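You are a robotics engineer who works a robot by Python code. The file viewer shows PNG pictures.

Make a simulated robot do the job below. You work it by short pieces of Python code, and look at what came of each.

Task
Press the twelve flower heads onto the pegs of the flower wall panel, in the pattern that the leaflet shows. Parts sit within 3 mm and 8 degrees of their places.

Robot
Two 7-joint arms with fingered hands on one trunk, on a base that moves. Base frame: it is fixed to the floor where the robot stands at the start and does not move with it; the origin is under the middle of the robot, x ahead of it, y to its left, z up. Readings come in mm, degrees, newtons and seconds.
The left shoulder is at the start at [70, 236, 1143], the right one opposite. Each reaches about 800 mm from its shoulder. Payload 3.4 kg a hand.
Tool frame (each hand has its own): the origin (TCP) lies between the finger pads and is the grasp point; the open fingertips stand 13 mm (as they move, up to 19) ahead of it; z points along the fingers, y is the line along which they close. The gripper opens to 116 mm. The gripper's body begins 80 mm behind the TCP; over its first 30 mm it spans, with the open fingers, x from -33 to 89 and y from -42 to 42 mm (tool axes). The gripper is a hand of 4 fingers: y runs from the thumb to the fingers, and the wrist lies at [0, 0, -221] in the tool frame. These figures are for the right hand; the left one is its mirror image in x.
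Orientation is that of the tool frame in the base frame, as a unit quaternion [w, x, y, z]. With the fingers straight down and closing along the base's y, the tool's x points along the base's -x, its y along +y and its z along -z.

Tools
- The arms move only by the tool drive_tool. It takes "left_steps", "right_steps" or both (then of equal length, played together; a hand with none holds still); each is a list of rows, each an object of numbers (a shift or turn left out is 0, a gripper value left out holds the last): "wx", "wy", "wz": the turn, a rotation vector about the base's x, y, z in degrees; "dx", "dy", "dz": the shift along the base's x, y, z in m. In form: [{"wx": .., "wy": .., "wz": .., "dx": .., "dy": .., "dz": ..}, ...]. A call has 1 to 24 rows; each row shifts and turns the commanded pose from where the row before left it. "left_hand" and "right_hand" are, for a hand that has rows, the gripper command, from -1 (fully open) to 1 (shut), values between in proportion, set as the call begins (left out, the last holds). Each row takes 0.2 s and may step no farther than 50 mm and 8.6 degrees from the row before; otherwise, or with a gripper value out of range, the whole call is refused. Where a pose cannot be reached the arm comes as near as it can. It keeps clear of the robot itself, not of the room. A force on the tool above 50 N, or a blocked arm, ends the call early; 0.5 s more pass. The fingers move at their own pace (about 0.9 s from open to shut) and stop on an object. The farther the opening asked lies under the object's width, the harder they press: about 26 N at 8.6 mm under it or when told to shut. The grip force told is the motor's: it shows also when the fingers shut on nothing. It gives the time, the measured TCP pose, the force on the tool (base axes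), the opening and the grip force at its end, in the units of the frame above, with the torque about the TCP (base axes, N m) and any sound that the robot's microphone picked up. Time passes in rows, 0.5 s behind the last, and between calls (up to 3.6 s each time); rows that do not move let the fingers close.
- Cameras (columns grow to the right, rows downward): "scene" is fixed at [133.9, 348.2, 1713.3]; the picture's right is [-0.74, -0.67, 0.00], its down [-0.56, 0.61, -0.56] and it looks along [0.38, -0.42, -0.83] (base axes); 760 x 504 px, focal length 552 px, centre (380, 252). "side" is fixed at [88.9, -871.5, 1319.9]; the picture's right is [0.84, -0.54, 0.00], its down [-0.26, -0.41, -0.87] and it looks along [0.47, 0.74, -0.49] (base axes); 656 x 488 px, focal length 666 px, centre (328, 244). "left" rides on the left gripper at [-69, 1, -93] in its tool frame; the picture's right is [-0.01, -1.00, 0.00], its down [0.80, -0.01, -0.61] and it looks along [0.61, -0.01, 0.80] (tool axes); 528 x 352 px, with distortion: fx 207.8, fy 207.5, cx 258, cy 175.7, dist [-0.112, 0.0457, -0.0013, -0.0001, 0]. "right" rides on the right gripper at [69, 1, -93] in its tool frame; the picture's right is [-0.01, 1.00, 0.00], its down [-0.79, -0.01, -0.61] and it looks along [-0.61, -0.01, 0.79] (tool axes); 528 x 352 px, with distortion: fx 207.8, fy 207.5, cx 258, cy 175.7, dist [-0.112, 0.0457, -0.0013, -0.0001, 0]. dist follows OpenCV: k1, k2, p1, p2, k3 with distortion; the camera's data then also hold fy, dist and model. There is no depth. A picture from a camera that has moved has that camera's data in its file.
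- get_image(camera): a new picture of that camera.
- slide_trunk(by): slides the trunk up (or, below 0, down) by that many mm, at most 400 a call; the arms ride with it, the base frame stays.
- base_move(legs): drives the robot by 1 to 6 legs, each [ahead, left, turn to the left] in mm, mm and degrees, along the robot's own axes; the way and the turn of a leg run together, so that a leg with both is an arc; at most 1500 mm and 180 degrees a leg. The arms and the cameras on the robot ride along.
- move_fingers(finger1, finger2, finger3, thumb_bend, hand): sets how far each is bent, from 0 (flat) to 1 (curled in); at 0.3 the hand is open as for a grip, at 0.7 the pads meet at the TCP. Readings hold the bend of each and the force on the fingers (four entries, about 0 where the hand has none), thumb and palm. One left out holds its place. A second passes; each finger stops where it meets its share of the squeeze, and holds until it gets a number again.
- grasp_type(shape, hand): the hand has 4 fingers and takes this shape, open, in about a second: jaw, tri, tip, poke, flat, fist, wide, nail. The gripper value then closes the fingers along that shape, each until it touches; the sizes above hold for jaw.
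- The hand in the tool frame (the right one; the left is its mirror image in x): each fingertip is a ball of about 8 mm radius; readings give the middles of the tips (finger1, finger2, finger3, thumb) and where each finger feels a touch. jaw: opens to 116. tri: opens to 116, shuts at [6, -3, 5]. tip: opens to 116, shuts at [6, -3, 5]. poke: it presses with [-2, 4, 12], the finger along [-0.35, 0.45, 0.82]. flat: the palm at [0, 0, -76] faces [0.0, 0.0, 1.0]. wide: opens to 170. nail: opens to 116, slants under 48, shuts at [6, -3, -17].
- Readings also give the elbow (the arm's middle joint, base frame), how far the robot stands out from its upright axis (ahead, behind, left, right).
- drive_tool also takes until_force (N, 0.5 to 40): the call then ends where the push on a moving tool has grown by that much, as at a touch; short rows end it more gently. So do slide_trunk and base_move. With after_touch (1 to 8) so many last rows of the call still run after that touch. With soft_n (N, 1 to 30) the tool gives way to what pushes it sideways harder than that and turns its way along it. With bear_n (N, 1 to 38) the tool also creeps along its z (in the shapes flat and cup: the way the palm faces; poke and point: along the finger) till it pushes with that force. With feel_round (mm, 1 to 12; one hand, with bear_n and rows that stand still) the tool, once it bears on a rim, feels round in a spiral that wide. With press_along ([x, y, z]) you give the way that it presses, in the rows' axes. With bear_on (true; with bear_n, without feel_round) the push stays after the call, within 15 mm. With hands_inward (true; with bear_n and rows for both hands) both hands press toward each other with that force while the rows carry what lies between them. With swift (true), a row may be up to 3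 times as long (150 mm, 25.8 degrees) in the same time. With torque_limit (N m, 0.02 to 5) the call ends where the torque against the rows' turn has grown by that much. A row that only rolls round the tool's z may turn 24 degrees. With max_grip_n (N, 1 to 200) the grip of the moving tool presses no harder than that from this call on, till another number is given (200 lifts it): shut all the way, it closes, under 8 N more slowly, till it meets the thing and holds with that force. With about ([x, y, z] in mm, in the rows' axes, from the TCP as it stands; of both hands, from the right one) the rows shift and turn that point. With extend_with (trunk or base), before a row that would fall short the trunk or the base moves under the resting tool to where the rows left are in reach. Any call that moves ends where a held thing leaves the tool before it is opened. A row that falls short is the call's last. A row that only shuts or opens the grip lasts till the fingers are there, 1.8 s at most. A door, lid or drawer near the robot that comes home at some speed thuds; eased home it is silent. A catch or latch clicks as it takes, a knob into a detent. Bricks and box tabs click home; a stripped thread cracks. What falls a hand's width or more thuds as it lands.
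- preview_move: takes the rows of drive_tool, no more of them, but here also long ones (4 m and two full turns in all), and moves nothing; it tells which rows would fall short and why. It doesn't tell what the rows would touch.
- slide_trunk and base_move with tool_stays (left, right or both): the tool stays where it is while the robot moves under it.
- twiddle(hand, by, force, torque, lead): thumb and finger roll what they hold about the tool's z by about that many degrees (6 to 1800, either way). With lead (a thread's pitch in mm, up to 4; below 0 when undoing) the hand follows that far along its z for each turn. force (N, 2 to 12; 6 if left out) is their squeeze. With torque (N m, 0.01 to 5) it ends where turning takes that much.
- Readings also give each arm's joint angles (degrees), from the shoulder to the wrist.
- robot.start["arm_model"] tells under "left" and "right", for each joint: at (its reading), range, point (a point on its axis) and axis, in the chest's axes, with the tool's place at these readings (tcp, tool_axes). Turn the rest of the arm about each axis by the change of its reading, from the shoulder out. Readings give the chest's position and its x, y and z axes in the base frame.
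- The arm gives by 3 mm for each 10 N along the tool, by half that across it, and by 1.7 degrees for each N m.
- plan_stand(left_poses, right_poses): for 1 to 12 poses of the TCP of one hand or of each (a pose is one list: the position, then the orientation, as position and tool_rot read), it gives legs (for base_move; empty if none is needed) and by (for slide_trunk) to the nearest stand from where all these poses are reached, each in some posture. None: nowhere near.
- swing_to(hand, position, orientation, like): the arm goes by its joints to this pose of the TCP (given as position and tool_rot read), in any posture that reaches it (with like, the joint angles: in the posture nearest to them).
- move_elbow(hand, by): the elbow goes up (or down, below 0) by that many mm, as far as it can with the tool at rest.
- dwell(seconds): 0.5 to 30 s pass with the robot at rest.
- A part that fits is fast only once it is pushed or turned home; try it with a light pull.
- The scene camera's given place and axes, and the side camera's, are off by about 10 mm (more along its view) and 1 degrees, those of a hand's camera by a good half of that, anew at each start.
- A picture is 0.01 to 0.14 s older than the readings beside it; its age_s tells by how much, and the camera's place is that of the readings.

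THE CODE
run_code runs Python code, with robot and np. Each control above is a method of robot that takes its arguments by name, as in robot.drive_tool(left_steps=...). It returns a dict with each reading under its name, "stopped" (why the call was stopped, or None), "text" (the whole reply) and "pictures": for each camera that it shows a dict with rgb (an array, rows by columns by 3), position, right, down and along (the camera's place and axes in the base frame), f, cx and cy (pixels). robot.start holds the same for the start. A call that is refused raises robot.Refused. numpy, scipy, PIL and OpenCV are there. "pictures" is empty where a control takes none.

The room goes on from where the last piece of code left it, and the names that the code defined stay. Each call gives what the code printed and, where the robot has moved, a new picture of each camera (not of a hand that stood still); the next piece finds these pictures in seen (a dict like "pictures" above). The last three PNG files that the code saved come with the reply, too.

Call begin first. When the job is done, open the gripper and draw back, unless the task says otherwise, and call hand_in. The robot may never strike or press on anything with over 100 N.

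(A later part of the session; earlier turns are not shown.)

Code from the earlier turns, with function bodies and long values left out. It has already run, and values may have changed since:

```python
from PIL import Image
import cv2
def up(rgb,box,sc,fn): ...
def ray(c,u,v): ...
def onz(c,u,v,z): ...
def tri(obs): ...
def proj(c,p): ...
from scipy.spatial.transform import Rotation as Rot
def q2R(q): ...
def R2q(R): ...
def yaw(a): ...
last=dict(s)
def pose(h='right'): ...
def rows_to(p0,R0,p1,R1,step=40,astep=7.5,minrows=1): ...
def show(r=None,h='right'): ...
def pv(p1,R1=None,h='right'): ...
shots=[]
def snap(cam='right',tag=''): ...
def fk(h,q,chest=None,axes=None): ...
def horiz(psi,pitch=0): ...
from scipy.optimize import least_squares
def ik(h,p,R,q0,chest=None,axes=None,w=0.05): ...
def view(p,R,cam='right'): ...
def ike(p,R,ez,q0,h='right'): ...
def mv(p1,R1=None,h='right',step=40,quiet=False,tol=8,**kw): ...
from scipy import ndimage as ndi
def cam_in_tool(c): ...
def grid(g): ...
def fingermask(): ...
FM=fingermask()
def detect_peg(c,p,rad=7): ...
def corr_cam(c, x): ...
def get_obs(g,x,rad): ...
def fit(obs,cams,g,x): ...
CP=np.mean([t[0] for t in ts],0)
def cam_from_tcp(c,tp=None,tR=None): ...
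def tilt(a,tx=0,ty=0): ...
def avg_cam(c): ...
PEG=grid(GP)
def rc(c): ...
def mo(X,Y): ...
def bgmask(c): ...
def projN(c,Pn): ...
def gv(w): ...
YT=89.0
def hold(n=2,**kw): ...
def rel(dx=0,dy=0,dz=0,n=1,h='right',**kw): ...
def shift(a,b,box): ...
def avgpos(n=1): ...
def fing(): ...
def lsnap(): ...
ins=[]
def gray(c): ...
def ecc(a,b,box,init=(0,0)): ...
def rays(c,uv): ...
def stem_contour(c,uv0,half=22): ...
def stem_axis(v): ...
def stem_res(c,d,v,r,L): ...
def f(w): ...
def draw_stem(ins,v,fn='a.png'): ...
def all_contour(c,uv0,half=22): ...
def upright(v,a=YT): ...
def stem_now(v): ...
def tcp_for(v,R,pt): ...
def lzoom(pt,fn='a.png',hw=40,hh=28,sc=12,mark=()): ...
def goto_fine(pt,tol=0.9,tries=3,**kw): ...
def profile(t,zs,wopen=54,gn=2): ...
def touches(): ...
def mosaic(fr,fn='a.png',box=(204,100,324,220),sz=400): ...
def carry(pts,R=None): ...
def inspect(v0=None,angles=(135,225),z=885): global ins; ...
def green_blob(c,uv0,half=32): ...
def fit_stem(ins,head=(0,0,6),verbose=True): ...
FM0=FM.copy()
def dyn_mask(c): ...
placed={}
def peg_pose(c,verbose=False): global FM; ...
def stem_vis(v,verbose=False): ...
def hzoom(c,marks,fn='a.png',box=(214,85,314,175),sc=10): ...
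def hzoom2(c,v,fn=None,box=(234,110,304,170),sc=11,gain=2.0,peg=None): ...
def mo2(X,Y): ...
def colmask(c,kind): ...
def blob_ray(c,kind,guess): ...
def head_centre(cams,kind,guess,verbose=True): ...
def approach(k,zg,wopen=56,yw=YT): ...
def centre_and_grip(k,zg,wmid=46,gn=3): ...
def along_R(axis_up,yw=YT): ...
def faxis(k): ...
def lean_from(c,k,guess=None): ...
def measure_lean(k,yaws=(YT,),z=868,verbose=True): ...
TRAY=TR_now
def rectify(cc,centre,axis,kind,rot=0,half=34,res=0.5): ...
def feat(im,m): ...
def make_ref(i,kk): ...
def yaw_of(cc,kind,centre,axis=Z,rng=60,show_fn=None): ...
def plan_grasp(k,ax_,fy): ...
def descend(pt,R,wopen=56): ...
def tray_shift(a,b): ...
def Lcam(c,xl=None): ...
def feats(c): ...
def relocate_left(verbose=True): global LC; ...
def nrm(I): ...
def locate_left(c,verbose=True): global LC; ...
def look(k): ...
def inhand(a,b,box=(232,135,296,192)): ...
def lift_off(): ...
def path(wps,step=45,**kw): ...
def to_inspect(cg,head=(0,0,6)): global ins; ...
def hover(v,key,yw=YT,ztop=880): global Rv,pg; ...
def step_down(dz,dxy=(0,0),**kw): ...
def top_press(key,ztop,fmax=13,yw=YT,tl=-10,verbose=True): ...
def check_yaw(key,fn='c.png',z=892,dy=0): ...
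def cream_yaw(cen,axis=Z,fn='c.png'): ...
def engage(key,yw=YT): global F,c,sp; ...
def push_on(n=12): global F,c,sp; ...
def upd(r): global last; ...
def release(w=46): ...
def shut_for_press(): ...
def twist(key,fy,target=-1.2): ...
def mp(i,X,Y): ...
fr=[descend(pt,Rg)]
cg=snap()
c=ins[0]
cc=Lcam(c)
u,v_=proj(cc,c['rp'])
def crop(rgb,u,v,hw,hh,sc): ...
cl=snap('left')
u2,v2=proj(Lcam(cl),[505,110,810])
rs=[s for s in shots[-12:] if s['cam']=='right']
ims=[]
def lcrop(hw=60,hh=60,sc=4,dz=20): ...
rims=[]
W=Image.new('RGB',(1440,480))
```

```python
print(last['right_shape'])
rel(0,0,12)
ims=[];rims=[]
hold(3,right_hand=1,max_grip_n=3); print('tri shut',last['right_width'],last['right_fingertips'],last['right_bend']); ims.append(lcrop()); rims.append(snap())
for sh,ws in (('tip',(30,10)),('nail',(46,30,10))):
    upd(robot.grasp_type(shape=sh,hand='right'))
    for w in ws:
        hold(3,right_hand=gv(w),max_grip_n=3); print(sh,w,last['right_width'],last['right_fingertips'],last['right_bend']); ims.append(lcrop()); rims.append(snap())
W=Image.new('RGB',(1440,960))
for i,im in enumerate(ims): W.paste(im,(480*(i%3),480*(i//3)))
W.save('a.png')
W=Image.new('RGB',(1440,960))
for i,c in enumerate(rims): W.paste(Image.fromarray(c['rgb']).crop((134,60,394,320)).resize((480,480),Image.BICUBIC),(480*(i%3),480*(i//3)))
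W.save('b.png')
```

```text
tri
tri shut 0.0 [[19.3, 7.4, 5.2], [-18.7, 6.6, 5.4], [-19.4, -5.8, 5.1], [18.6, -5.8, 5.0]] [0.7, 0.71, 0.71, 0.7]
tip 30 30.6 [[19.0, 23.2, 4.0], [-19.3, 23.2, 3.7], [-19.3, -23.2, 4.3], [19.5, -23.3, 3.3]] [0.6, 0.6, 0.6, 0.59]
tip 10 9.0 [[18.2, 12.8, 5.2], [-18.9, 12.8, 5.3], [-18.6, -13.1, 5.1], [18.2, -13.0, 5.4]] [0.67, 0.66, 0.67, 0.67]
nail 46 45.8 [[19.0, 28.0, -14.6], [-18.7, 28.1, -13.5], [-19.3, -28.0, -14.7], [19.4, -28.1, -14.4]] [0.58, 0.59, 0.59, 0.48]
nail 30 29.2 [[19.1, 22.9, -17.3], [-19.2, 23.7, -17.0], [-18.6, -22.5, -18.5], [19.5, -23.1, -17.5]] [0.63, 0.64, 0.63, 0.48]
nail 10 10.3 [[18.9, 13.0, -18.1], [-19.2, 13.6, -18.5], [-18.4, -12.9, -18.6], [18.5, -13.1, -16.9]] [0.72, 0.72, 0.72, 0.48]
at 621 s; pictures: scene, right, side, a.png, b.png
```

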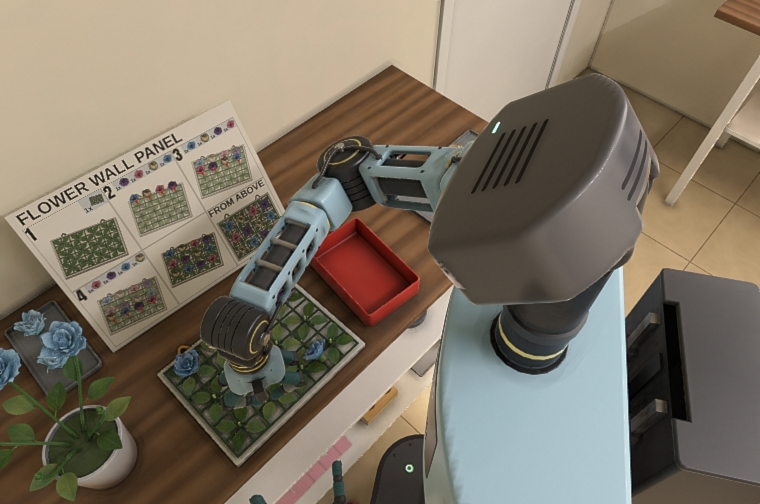

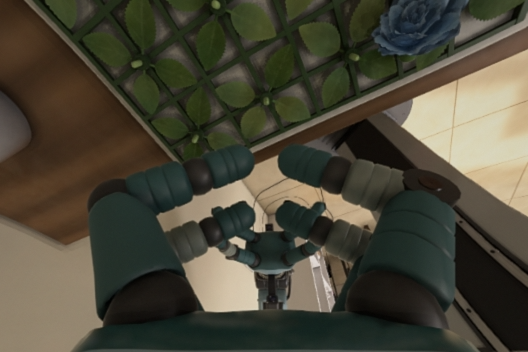

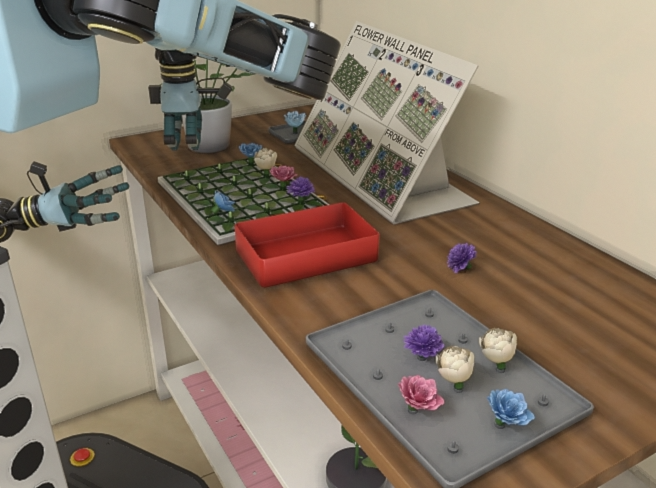

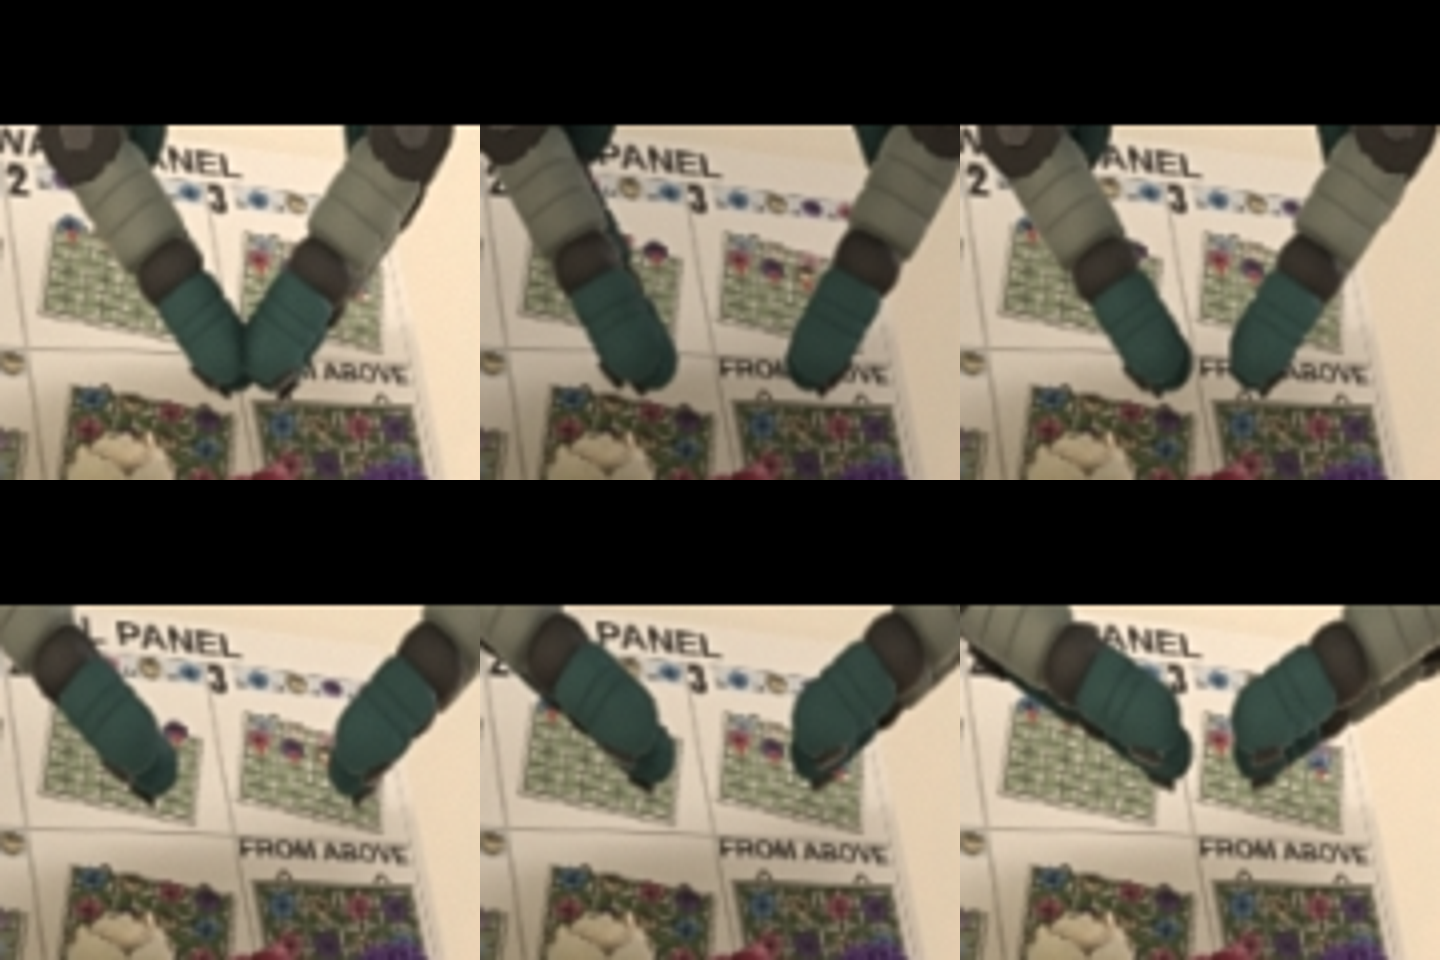

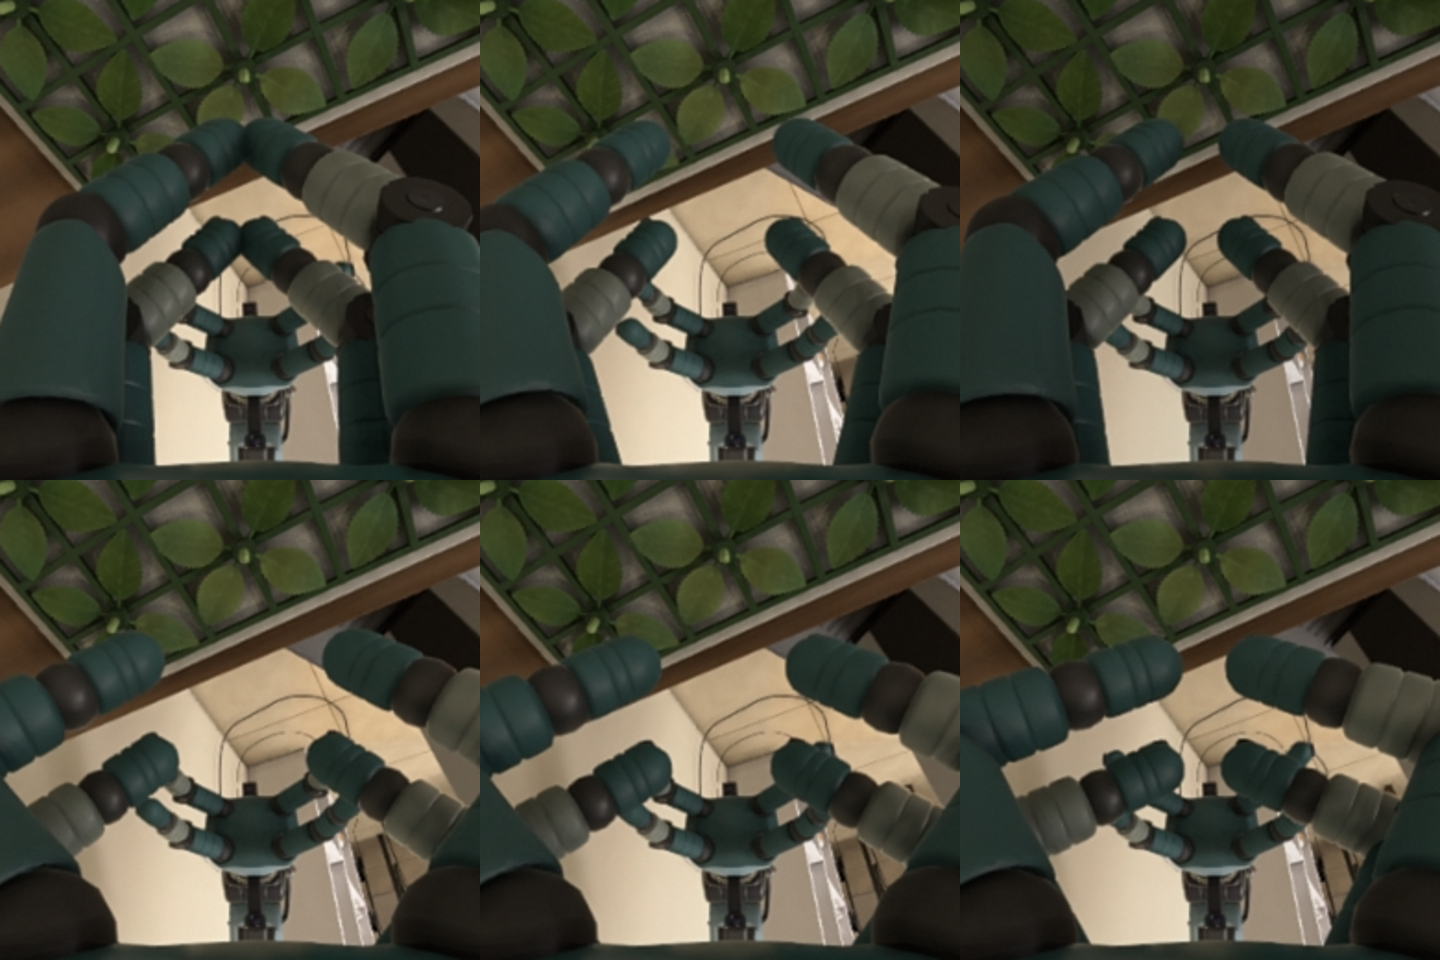

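```python
upd(robot.grasp_type(shape='jaw',hand='right'))
LB=np.array([512,112,815.])
bv=[]
for yw,off in ((150,(0,0)),(89,(0,0)),(89,(0,60)),(40,(0,0))):
    path([([LB[0]+off[0],LB[1]+off[1],885],yaw(yw))],right_hand=-1); hold(1); bv.append(snap())
W=Image.new('RGB',(1600,800))
for i,c in enumerate(bv):
    u,v_=proj(rc(c),LB); W.paste(crop(c['rgb'],u,v_,50,50,4),(400*i,0)); print(u,v_)
    W.paste(Image.fromarray(c['rgb']).resize((400,267)),(400*i,420))
W.save('a.png'); show()
```

```text
262.23711450669305 119.3212301728424
263.6875498718276 124.04625830755359
260.0063357718011 40.55183916157145
262.4846726961759 120.23863361623576
right t 629.7 p [512.2 113.1 886.5] rot [-0.1 -0.1 40.3] F [-0.9, 0.2, 0.0] T [-0.02, -0.02, 0.01] w 115.8 g 0.0 stop None
at 630 s; pictures: scene, right, side, a.png
```

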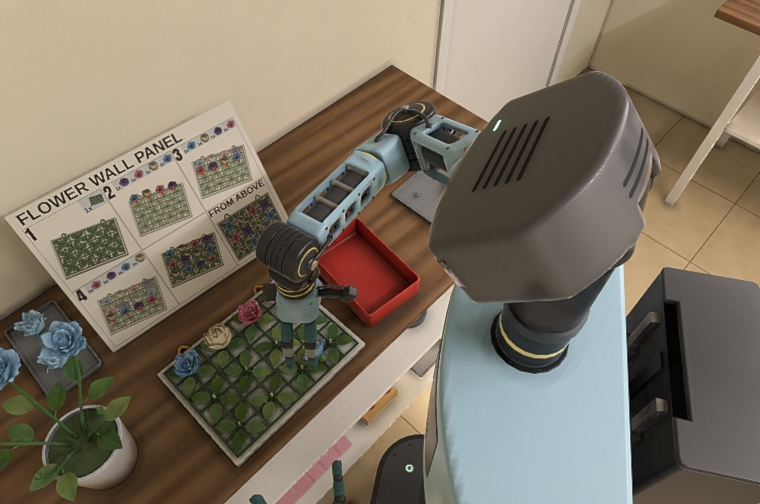

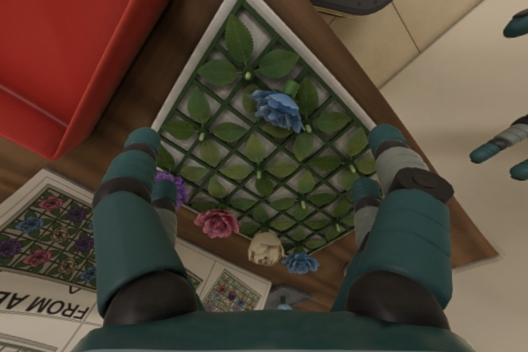

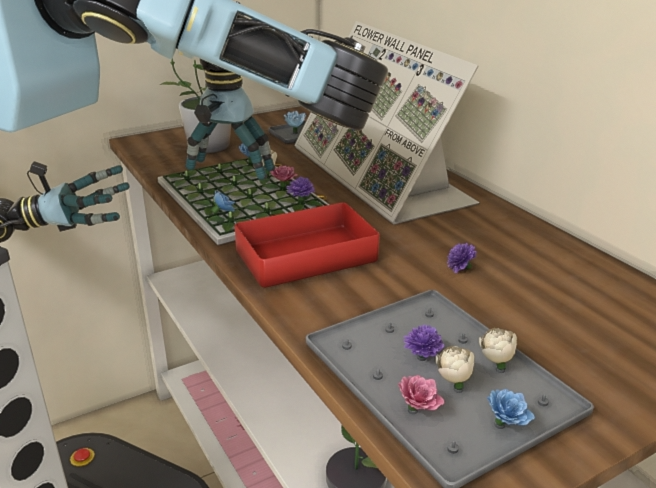

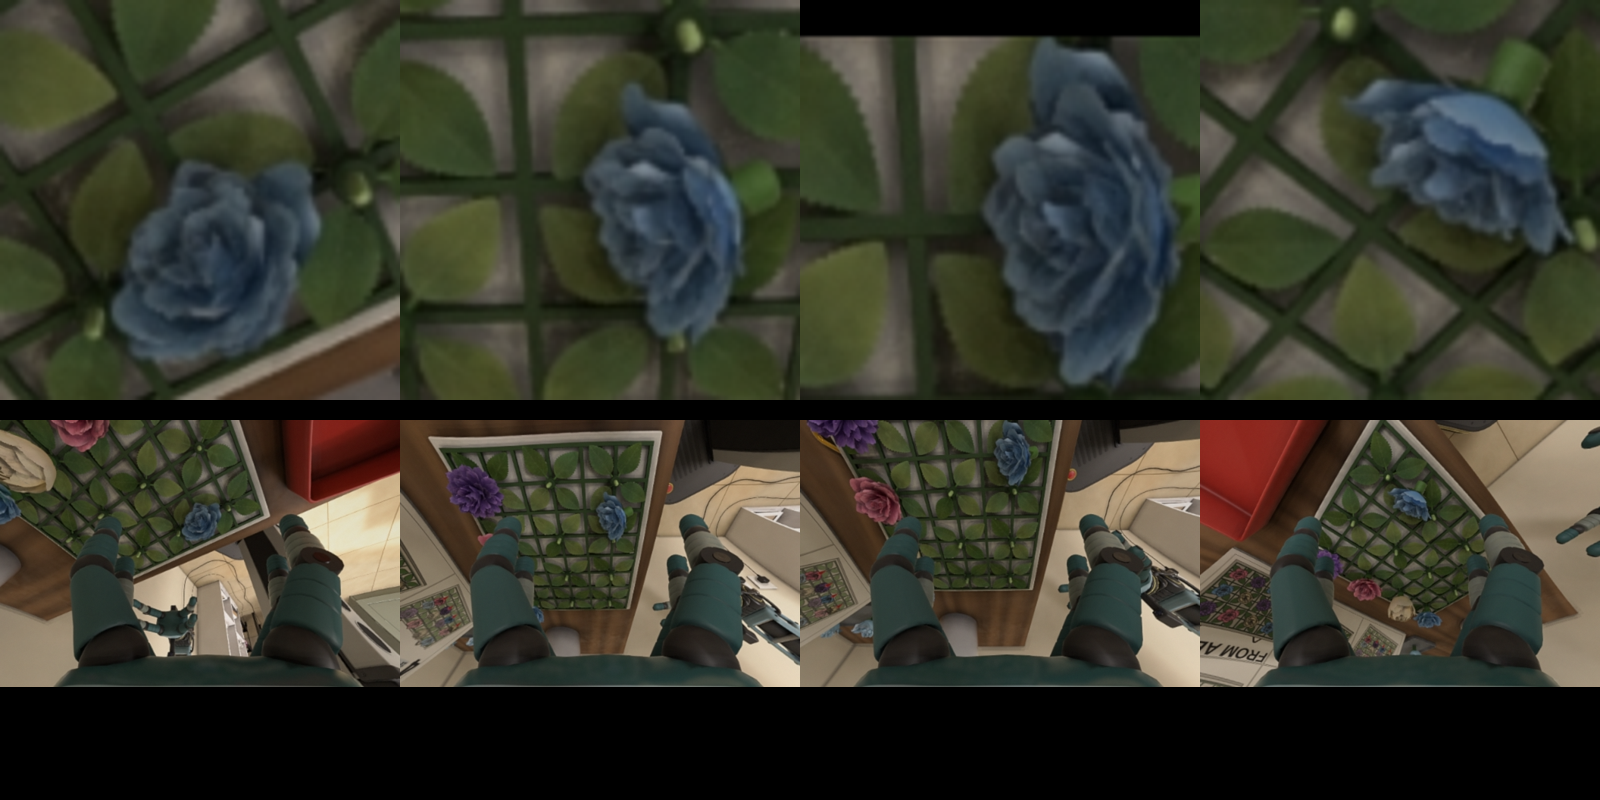

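```python
def viewpose(F,phi,d,a,z):
    cam=np.array(F[:2])-d*np.array([np.cos(np.radians(phi)),np.sin(np.radians(phi))])
    t=cam+69*np.array([np.cos(np.radians(a)),np.sin(np.radians(a))]); return [t[0],t[1],z],yaw(a)
def shoot(F,L,z):
    out=[]
    for phi,d,a in L:
        p,R=viewpose(F,phi,d,a,z)
        try: path([(p,R)])
        except RuntimeError as e:
            print('skip',phi,d,a,e)
            if last['stopped']: raise
        hold(1); out.append(snap())
    return out
def sheet(cs,F,fn='a.png',hw=45,sc=3,cols=6):
    n=len(cs); s=2*hw*sc; W=Image.new('RGB',(cols*s,s*((n+cols-1)//cols)))
    for i,c in enumerate(cs):
        u,v_=proj(rc(c),F); W.paste(crop(c['rgb'],u,v_,hw,hw,sc),(s*(i%cols),s*(i//cols)))
    W.save(fn)
LB=np.array([504,116,815.])
bv+=shoot(LB,[(10,60,25),(-40,70,15)],885)
FP=np.array([PEG[0,2][0],PEG[0,2][1],828.])
mvw=shoot(FP,[(-45,150,10),(-45,70,10),(0,90,20),(0,170,20),(45,170,45),(45,80,45),(90,30,90),(90,90,90),(90,170,90),(135,150,135),(135,70,135),(180,90,160)],885)
bv+=shoot(LB,[(190,150,165),(140,150,140),(95,150,95)],885)
sheet(mvw,FP,'a.png'); sheet(bv,LB,'b.png'); show(); print(last['right_joint angles'])
```

```text
right t 656.7 p [511.   36.2 885.3] rot [ 0.3 -0.1 95.2] F [0.3, -0.2, -0.8] T [-0.02, -0.01, -0.02] w 115.8 g 0.0 stop None
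[40.7, 70.0, -62.7, 138.1, -114.9, 88.0, 89.6]
at 657 s; pictures: scene, right, side, a.png, b.png
```

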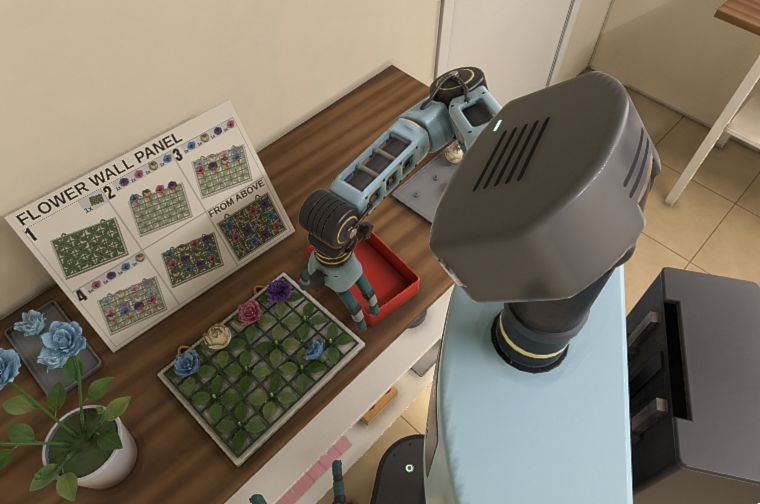

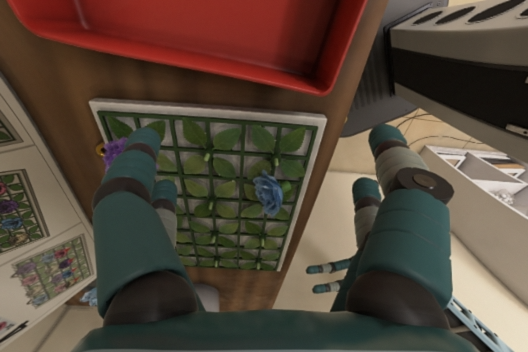

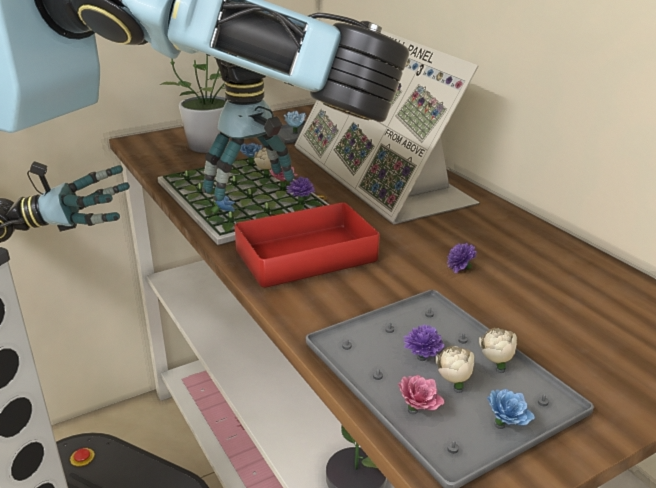

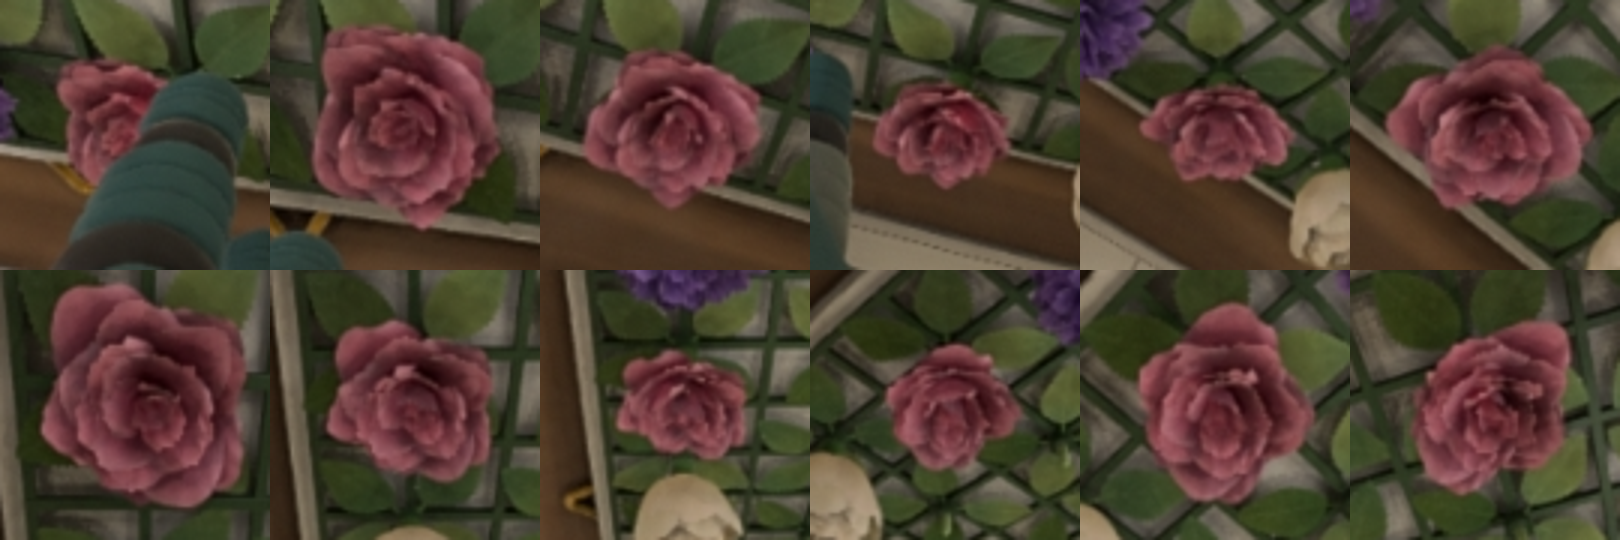

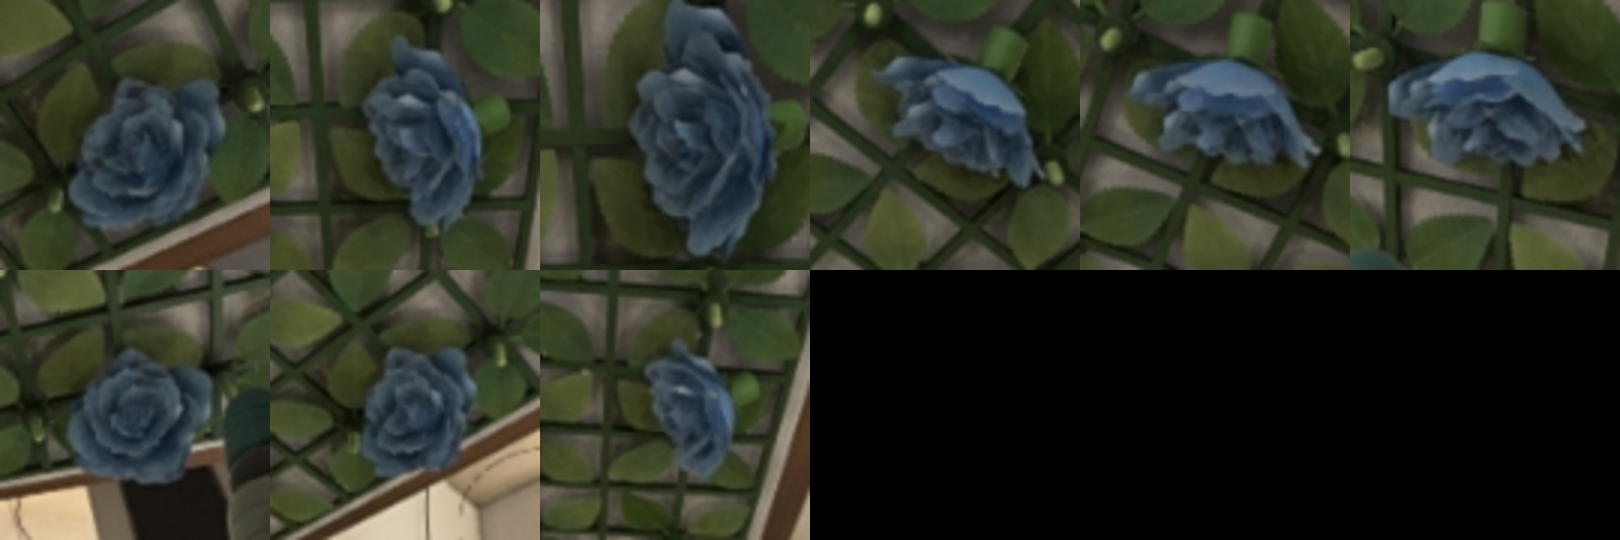

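```python
from scipy.spatial import ConvexHull
def score(rgb,kind):
    r,g,b=[rgb[...,i].astype(float)+4 for i in range(3)]
    if kind=='pink': return np.minimum((r/g-1.28)*2,(b/g-0.90)*4)
    if kind=='blue': return np.minimum((b/r-1.08)*2,(b/g-0.98)*4)
    if kind=='purple': return np.minimum((b/g-1.2)*2,(r/g-1.02)*4)
def sil(c,F,kind,hw=55,S=4):
    cc=c.get('cc') or rc(c); u,v_=proj(cc,F); x0,y0=int(u-hw),int(v_-hw)
    im=np.array(Image.fromarray(c['rgb']).crop((x0,y0,x0+2*hw,y0+2*hw)).resize((2*hw*S,2*hw*S),Image.BICUBIC))
    m=score(cv2.GaussianBlur(im,(0,0),1.5),kind)>0; m=ndi.binary_fill_holes(ndi.binary_opening(m,iterations=3))
    lab,n=ndi.label(m); l=lab[hw*S,hw*S]
    if l==0: l=1+np.argmax(ndi.sum(m,lab,range(1,n+1)))
    cn=max(cv2.findContours((lab==l).astype('u1'),cv2.RETR_EXTERNAL,cv2.CHAIN_APPROX_NONE)[0],key=len)[:,0].astype(float)
    return (cn+0.5)/S-0.5+[x0,y0]
def planes(c,F,kind,nd=48):
    cc=c.get('cc') or rc(c); uv=sil(c,F,kind); c['sil']=uv; d=rays(cc,uv); d/=np.linalg.norm(d,axis=1)[:,None]
    w=d.mean(0); w/=np.linalg.norm(w); e1=np.cross(w,cc['down']); e1/=np.linalg.norm(e1); e2=np.cross(w,e1)
    q=d/(d@w)[:,None]; N=[]
    for t in np.arange(nd)*2*np.pi/nd:
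        e=np.cos(t)*e1+np.sin(t)*e2; s=q@e; i=s.argmax()
        if not(1<uv[i,0]<526 and 1<uv[i,1]<350): continue
        n=e-s[i]*w; N.append(n/np.linalg.norm(n))
    N=np.array(N); return N,N@cc['position']
def pegcam(c):
    global FM
    FM=dyn_mask(c); cc=rc(c); ob=[]
    for i in range(3):
        for j in range(4):
            if (i,j) in placed: continue
            try: uv=detect_peg(cc,PEG[i,j],4)
            except Exception: uv=None
            if uv is not None: ob.append((i,j,uv))
    FM=FM0
    def mk(w):
        d=dict(cc); d['position']=cc['position']+w[:3]; M=Rot.from_rotvec(np.radians(w[3:]))
        for k_ in('right','down','along'): d[k_]=M.apply(cc[k_])
        return d
    r=least_squares(lambda w:np.concatenate([w[:3]/0.6*0.25,w[3:]/0.15*0.25]+[proj(mk(w),PEG[i,j])-uv for i,j,uv in ob]),np.zeros(6),loss='cauchy',f_scale=0.4)
    c['cc']=mk(r.x); return c['cc']
for c in mvw+bv: pegcam(c)
PLp=[planes(c,FP,'pink') for c in mvw[1:]]; PLb=[planes(c,LB,'blue') for c in bv]
def silsheet(cs,F,fn,extra=None,hw=45,sc=3,cols=6):
    from PIL import ImageDraw
    n=len(cs); s=2*hw*sc; W=Image.new('RGB',(cols*s,s*((n+cols-1)//cols)))
    for i,c in enumerate(cs):
        cc=c.get('cc') or rc(c); u,v_=proj(cc,F); im=crop(c['rgb'],u,v_,hw,hw,sc); D=ImageDraw.Draw(im); o=np.array([int(u-hw),int(v_-hw)])
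        if 'sil' in c:
            for p in c['sil'][::3]: D.point(tuple((p-o+0.5)*sc),fill=(255,255,0))
        if extra is not None:
            for P,col in extra:
                uu,vv=projN(cc,P); q=(np.c_[uu,vv]-o+0.5)*sc; h=q[ConvexHull(q).vertices]; D.line([tuple(x) for x in np.r_[h,h[:1]]],fill=col)
        W.paste(im,(s*(i%cols),s*(i//cols)))
    W.save(fn)
silsheet(mvw[1:],FP,'a.png'); silsheet(bv,LB,'b.png')
```

```text
at 657 s; pictures: a.png, b.png
```

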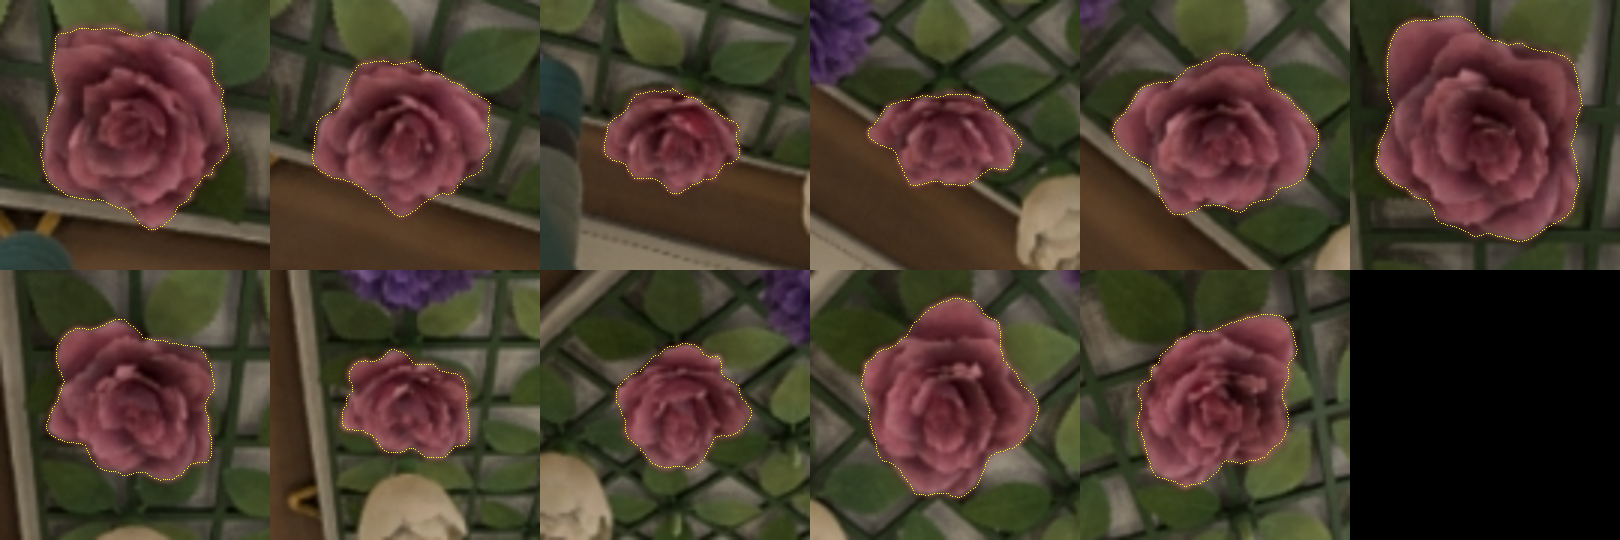

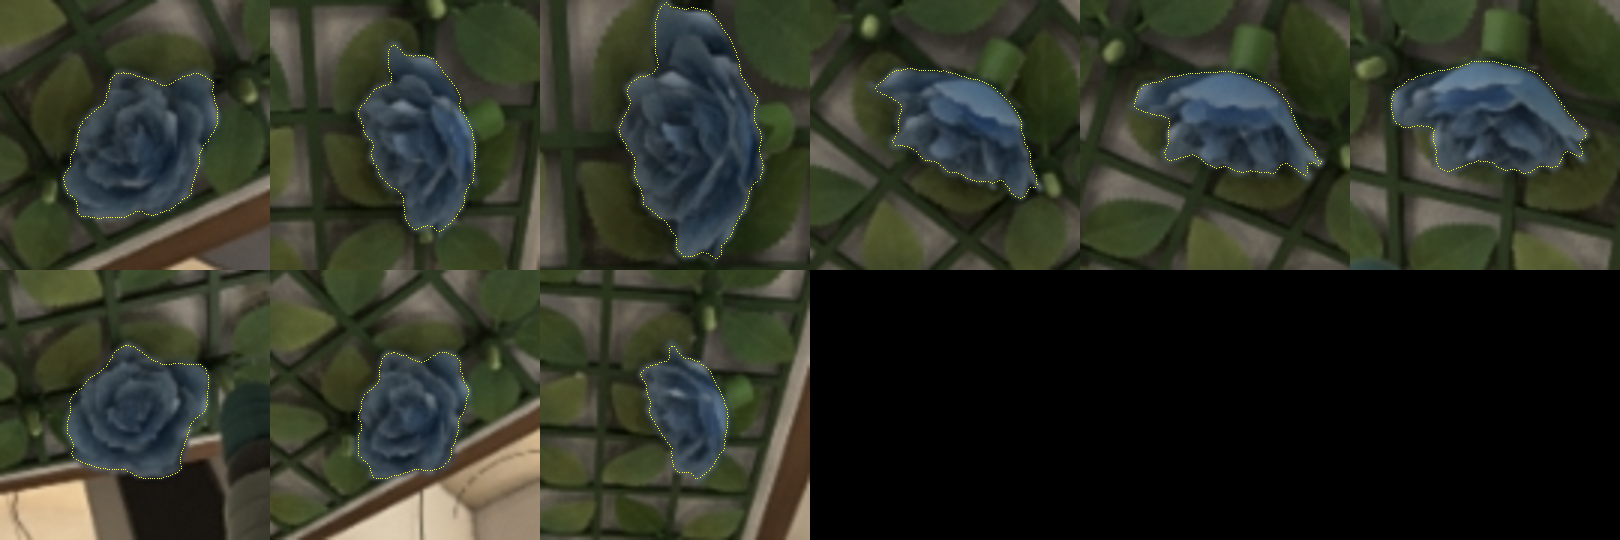

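```python
def toloc(PL,R,t): return [(R.inv().apply(N),d-N@t) for N,d in PL]
def fit_hull(V,PL,iters=60,damp=0.6):
    N=np.concatenate([p[0] for p in PL]); d=np.concatenate([p[1] for p in PL]); V=V.copy(); cen=V.mean(0)
    for it in range(iters):
        S_=N@V.T; T=0.35; Wt=np.exp((S_-S_.max(1)[:,None])/T); Wt/=Wt.sum(1)[:,None]; r=d-S_.max(1)
        r=np.clip(r,-2,1.0)
        for i in range(len(V)):
            w=Wt[:,i]; A=(N*w[:,None]).T@N+damp*np.eye(3); V[i]+=np.linalg.solve(A,N.T@(w*r))*0.8
    return V,d-(N@V.T).max(1)
def fit_pose(V,PL,R,t,loss='soft_l1'):
    N=np.concatenate([p[0] for p in PL]); d=np.concatenate([p[1] for p in PL]); c0=np.array([0,0,27.])
    def mk(w):
        R1=Rot.from_rotvec(w[:3]/25)*R; return R1,t+R.apply(c0)+w[3:]-R1.apply(c0)
    def f(w):
        R1,t1=mk(w); return (N@(R1.apply(V)+t1).T).max(1)-d
    r=least_squares(f,np.zeros(6),loss=loss,f_scale=0.6,diff_step=None); return (*mk(r.x),float(np.sqrt(np.mean(r.fun**2))))
V0=[]
for r_,z_,n_ in ((7,13,8),(15,19,14),(23,28,36),(18,33,14),(13,37,12),(4,38,4)):
    V0+=[[r_*np.cos(t),r_*np.sin(t),z_] for t in np.arange(n_)*2*np.pi/n_]
V0=np.array(V0)
Rp,tp=Rot.from_euler('z',-3,degrees=True),np.r_[PEG[0,2][:2],801.]
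V,res=fit_hull(V0,toloc(PLp,Rp,tp)); print('pink rms',res.std())
def frameR(head,tilt_,roll): return Rot.from_euler('z',head,degrees=True)*Rot.from_euler('y',tilt_,degrees=True)*Rot.from_euler('z',roll,degrees=True)
cands=[]
for roll in range(0,360,20):
    R=frameR(10,58,roll); cands.append((*fit_pose(V,PLb,R,LB-R.apply([0,0,27])),roll))
cands.sort(key=lambda x:x[2]); print([(round(c[2],2),c[3],c[0].as_euler('ZYZ',degrees=True).round(0).tolist()) for c in cands[:6]])
Rb,tb=cands[0][:2]
for it in range(4):
    V,res=fit_hull(V,toloc(PLp,Rp,tp)+toloc(PLb,Rb,tb),25); Rb,tb,e=fit_pose(V,PLb,Rb,tb); print(res.std(),e,Rb.as_euler('ZYZ',degrees=True),tb)
STEM=np.array([[5.1*np.cos(t),5.1*np.sin(t),z] for t in np.arange(16)*np.pi/8 for z in (0,13)])
silsheet(bv,LB,'b.png',[(Rb.apply(V)+tb,(255,0,0)),(Rb.apply(STEM)+tb,(255,0,255))])
print('lowest',(Rb.apply(V)+tb)[:,2].min(),(Rb.apply(STEM)+tb)[:,2].min())
az=np.arange(0,360,15); 
print([(int(a_),V[(V@[np.cos(np.radians(a_)),np.sin(np.radians(a_)),0]).argmax()].round(0).tolist()) for a_ in az])
```

```text
pink rms 0.765040509886882
[(0.98, 20, [9.0, 61.0, -29.0]), (0.98, 0, [9.0, 61.0, -29.0]), (0.98, 320, [9.0, 61.0, -29.0]), (0.98, 280, [9.0, 61.0, -29.0]), (0.98, 340, [9.0, 61.0, -29.0]), (0.98, 300, [9.0, 61.0, -29.0])]
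0.7524189155628385 0.633137605606493 [  8.3  60.5 -28.3] [477.1 114.7 800.8]
0.7490725354471363 0.6287344106749939 [  8.2  60.4 -28.1] [477.1 114.8 800.8]
0.7474366191828378 0.627235261820964 [  8.1  60.4 -28. ] [477.1 114.9 800.8]
0.746824884777595 0.6263544092758451 [  8.   60.3 -27.8] [477.1 114.9 800.7]
lowest 794.4988248012214 796.3166000229893
[(0, [24.0, 5.0, 31.0]), (15, [24.0, 5.0, 31.0]), (30, [24.0, 5.0, 31.0]), (45, [22.0, 7.0, 33.0]), (60, [8.0, 19.0, 15.0]), (75, [1.0, 22.0, 30.0]), (90, [1.0, 22.0, 30.0]), (105, [-5.0, 22.0, 32.0]), (120, [-19.0, 18.0, 31.0]), (135, [-19.0, 18.0, 31.0]), (150, [-22.0, 13.0, 32.0]), (165, [-22.0, 13.0, 32.0]), (180, [-22.0, 7.0, 30.0]), (195, [-21.0, -8.0, 26.0]), (210, [-19.0, -15.0, 27.0]), (225, [-16.0, -18.0, 27.0]), (240, [-16.0, -18.0, 27.0]), (255, [1.0, -23.0, 24.0]), (270, [7.0, -24.0, 24.0]), (285, [14.0, -23.0, 27.0]), (300, [20.0, -20.0, 27.0]), (315, [20.0, -20.0, 27.0]), (330, [20.0, -20.0, 27.0]), (345, [22.0, -13.0, 26.0])]
at 657 s; pictures: b.png
```

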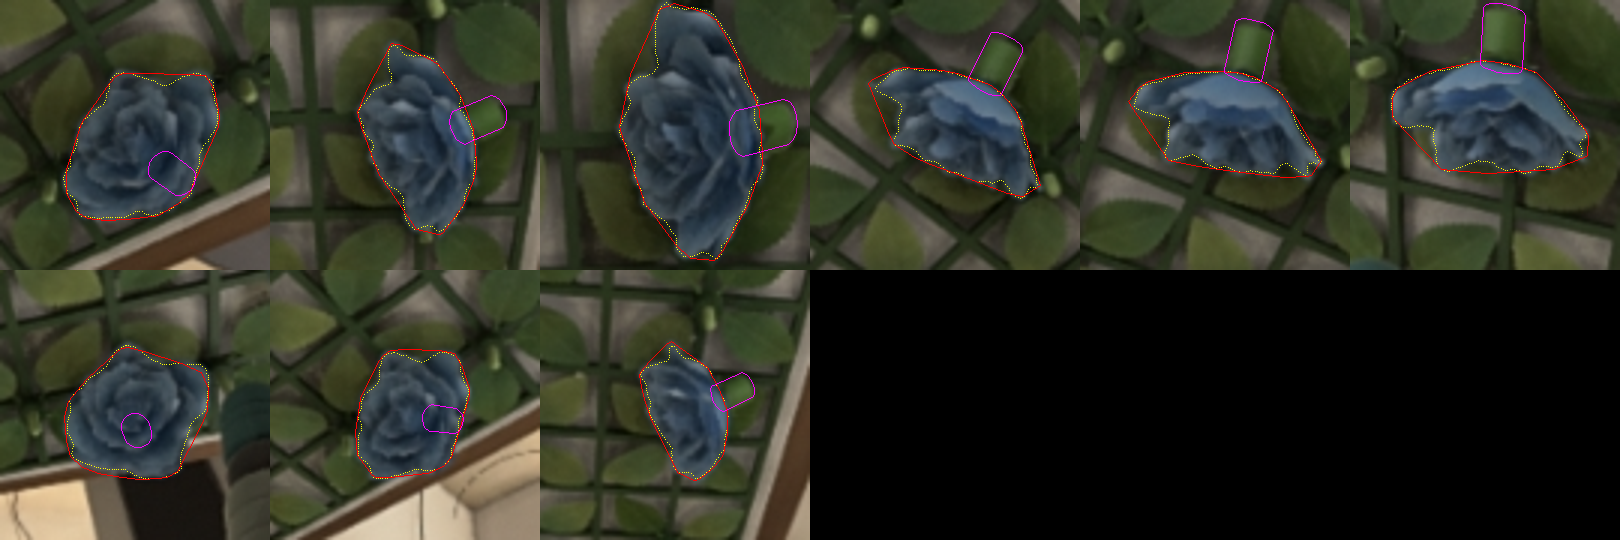

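```python
def centre_views(V,PL):
    out=[]
    for N,d in PL:
        r=d-(N@V.T).max(1); s=np.linalg.solve(N.T@N+3*np.eye(3),N.T@r); out.append((N,d-N@s))
    return out
for it in range(4):
    L=centre_views(V,toloc(PLp,Rp,tp)+toloc(PLb,Rb,tb)); V,res=fit_hull(V,L,20); Rb,tb,e=fit_pose(V,PLb,Rb,tb)
print(res.std(),Rb.as_euler('ZYZ',degrees=True),tb)
VR=V[ConvexHull(V).vertices]
_dirs=np.array([[np.cos(e)*np.cos(a_),np.cos(e)*np.sin(a_),np.sin(e)] for e in np.radians(np.arange(-70,71,2.5)) for a_ in np.radians(np.arange(0,360,2.5))])
def contacts(Vt,r=7.6,zt=4.8):
    """Vt: hull in the tool frame -> per finger (y, outward normal); the distal link is taken into account"""
    h=(_dirs@Vt.T).max(1)+r; out=[]
    for x,s in ((19,1),(-19,1),(-19,-1),(19,-1)):
        m=(_dirs[:,1]*s>0.05)&(_dirs[:,1]*s*np.sin(np.radians(27))-_dirs[:,2]*np.cos(np.radians(27))>=0)
        y=(h[m]-_dirs[m,0]*x-_dirs[m,2]*zt)/(_dirs[m,1]*s); i=y.argmin(); out.append((s*y[i],_dirs[m][i]))
    return out
def pc(cs): print('  '.join('y %.1f t %s'%(y,(-7.6*n).round(1).tolist()) for y,n in cs))
# last tray grip
pegcam_=rc(cg); cg['cc']=pegcam_; Pg=[planes(fr[0],TRAY[2,0]+[0,0,29],'blue')]
N,d=Pg[0]
def f(w):
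    R=Rot.from_rotvec(np.radians(w[:3])); t=TRAY[2,0]+w[3:]
    return np.r_[(N@(R.apply(VR)+t).T).max(1)-d,w[3:]*1.0]
r=least_squares(f,np.zeros(6),loss='soft_l1',f_scale=0.6); print(r.x,np.std(r.fun))
Rf=Rot.from_rotvec(np.radians(r.x[:3])); tf=TRAY[2,0]+r.x[3:]
pT=(fr[0]['tp']+fr[0]['position']-fr[0]['tR'].apply(CP))/2
for dz in (0,-1,-2,-3,1,2):
    print(dz,end=' '); pc(contacts(fr[0]['tR'].inv().apply(Rf.apply(VR)+tf-pT-[0,0,dz])))
import matplotlib; matplotlib.use('Agg')
```

```text
0.43523059425461813 [  7.7  60.1 -27.9] [477.1 115.  800.7]
[ 1.1 -0.3 -0.6  0.7 -0.9  4.1] 0.6840613862855582
0 y 26.7 t [-3.4, -6.5, 2.0]  y 27.7 t [4.9, -5.8, -0.7]  y -18.5 t [6.0, 4.6, -0.0]  y -27.5 t [-2.6, 7.1, 0.7]
-1 y 27.0 t [-3.2, -6.8, 1.0]  y 27.6 t [4.8, -5.7, -1.3]  y -18.5 t [6.0, 4.6, -0.0]  y -27.4 t [-2.9, 7.0, -0.3]
-2 y 27.1 t [-3.2, -6.9, -0.0]  y 27.4 t [4.3, -5.7, -2.6]  y -18.5 t [5.8, 4.9, -0.3]  y -27.2 t [-3.2, 6.8, -1.3]
-3 y 27.1 t [-3.5, -6.7, -1.0]  y 27.0 t [4.3, -5.7, -2.6]  y -18.3 t [5.6, 5.1, -0.7]  y -26.8 t [-3.1, 6.6, -2.3]
1 y 26.3 t [-3.2, -6.2, 2.9]  y 27.6 t [4.9, -5.8, 0.3]  y -18.6 t [6.0, 4.6, -0.0]  y -27.5 t [-2.6, 7.0, 1.3]
2 y 25.7 t [-3.3, -5.7, 3.8]  y 27.4 t [4.8, -5.7, 1.3]  y -18.6 t [6.0, 4.6, -0.0]  y -27.3 t [-2.1, 6.8, 2.6]
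Traceback (most recent call last):
  File "code103", line 30, in <module>
    import matplotlib; matplotlib.use('Agg')
    ^^^^^^^^^^^^^^^^^
ModuleNotFoundError: No module named 'matplotlib'
at 657 s; pictures: none, as the robot has not moved
```

```python
rs=[s for s in shots if s['cam']=='right']; i0=[i for i,s in enumerate(rs) if s is cg][0]; c1=rs[i0+1]
def toolcam(c):
    cc=rc(c); p=(c['tp']+c['position']-c['tR'].apply(CP))/2; Ri=c['tR'].inv(); d=dict(cc)
    d['position']=Ri.apply(cc['position']-p)
    for k_ in('right','down','along'): d[k_]=Ri.apply(cc[k_])
    return d
TC=toolcam(cg)
def drift(a,b,kind='blue',cen=(0,0,3),rad=19,verbose=True):
    ga,gb=[cv2.resize(gray(x).astype('f')[110:220,210:320],None,fx=4,fy=4,interpolation=cv2.INTER_CUBIC) for x in (a,b)]
    def nn(I):
        m=cv2.GaussianBlur(I,(0,0),14); s=np.sqrt(cv2.GaussianBlur((I-m)**2,(0,0),14))+1.0; return np.clip((I-m)/s*45+128,0,255).astype('u1')
    ga,gb=nn(ga),nn(gb)
    P=np.array([[x,y,-(6-(x*x+y*y)/70)] for x in np.arange(-18,19,4.) for y in np.arange(-18,19,4.) if x*x+y*y<rad*rad])+cen
    u,v_=projN(TC,P); p0=((np.c_[u-210,v_-110]+0.5)*4-0.5).astype('f')
    p1,st,er=cv2.calcOpticalFlowPyrLK(ga,gb,p0.reshape(-1,1,2),None,winSize=(41,41),maxLevel=2); p1=(p1[:,0]+0.5)/4-0.5+[210,110]
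    def f(w):
        uu,vv=projN(TC,Rot.from_rotvec(np.radians(w[3:])).apply(P-cen)+cen+w[:3]); return np.r_[uu-p1[:,0],vv-p1[:,1],w[:3]*0.1,w[3:]*0.03]
    r=least_squares(f,np.zeros(6),loss='cauchy',f_scale=0.3)
    if verbose: print('  drift mm',r.x[:3].round(1),'deg',r.x[3:].round(1),'res',np.median(np.abs(r.fun)).round(2))
    return r.x
drift(fr[0],fr[1]); drift(fr[1],cg); drift(cg,c1)
W=Image.new('RGB',(1500,500))
for i,c in enumerate((fr[1],cg,c1)):
    a_=c['rgb'][110:220,210:320].astype(float); a_=np.clip(a_/np.percentile(a_[30:80,30:80],98)*230,0,255).astype('u1')
    W.paste(Image.fromarray(a_).resize((500,500),Image.BICUBIC),(500*i,0))
W.save('a.png')
```

```text
drift mm [-0.  -0.2  0.4] deg [-0.9 -1.3  2.4] res 0.09
  drift mm [ 0.2 -0.4 -0.2] deg [-0.7 -0.1  1.2] res 0.06
  drift mm [0.  0.1 0.6] deg [-0.4 -2.5  1.5] res 0.27
at 657 s; pictures: a.png
```

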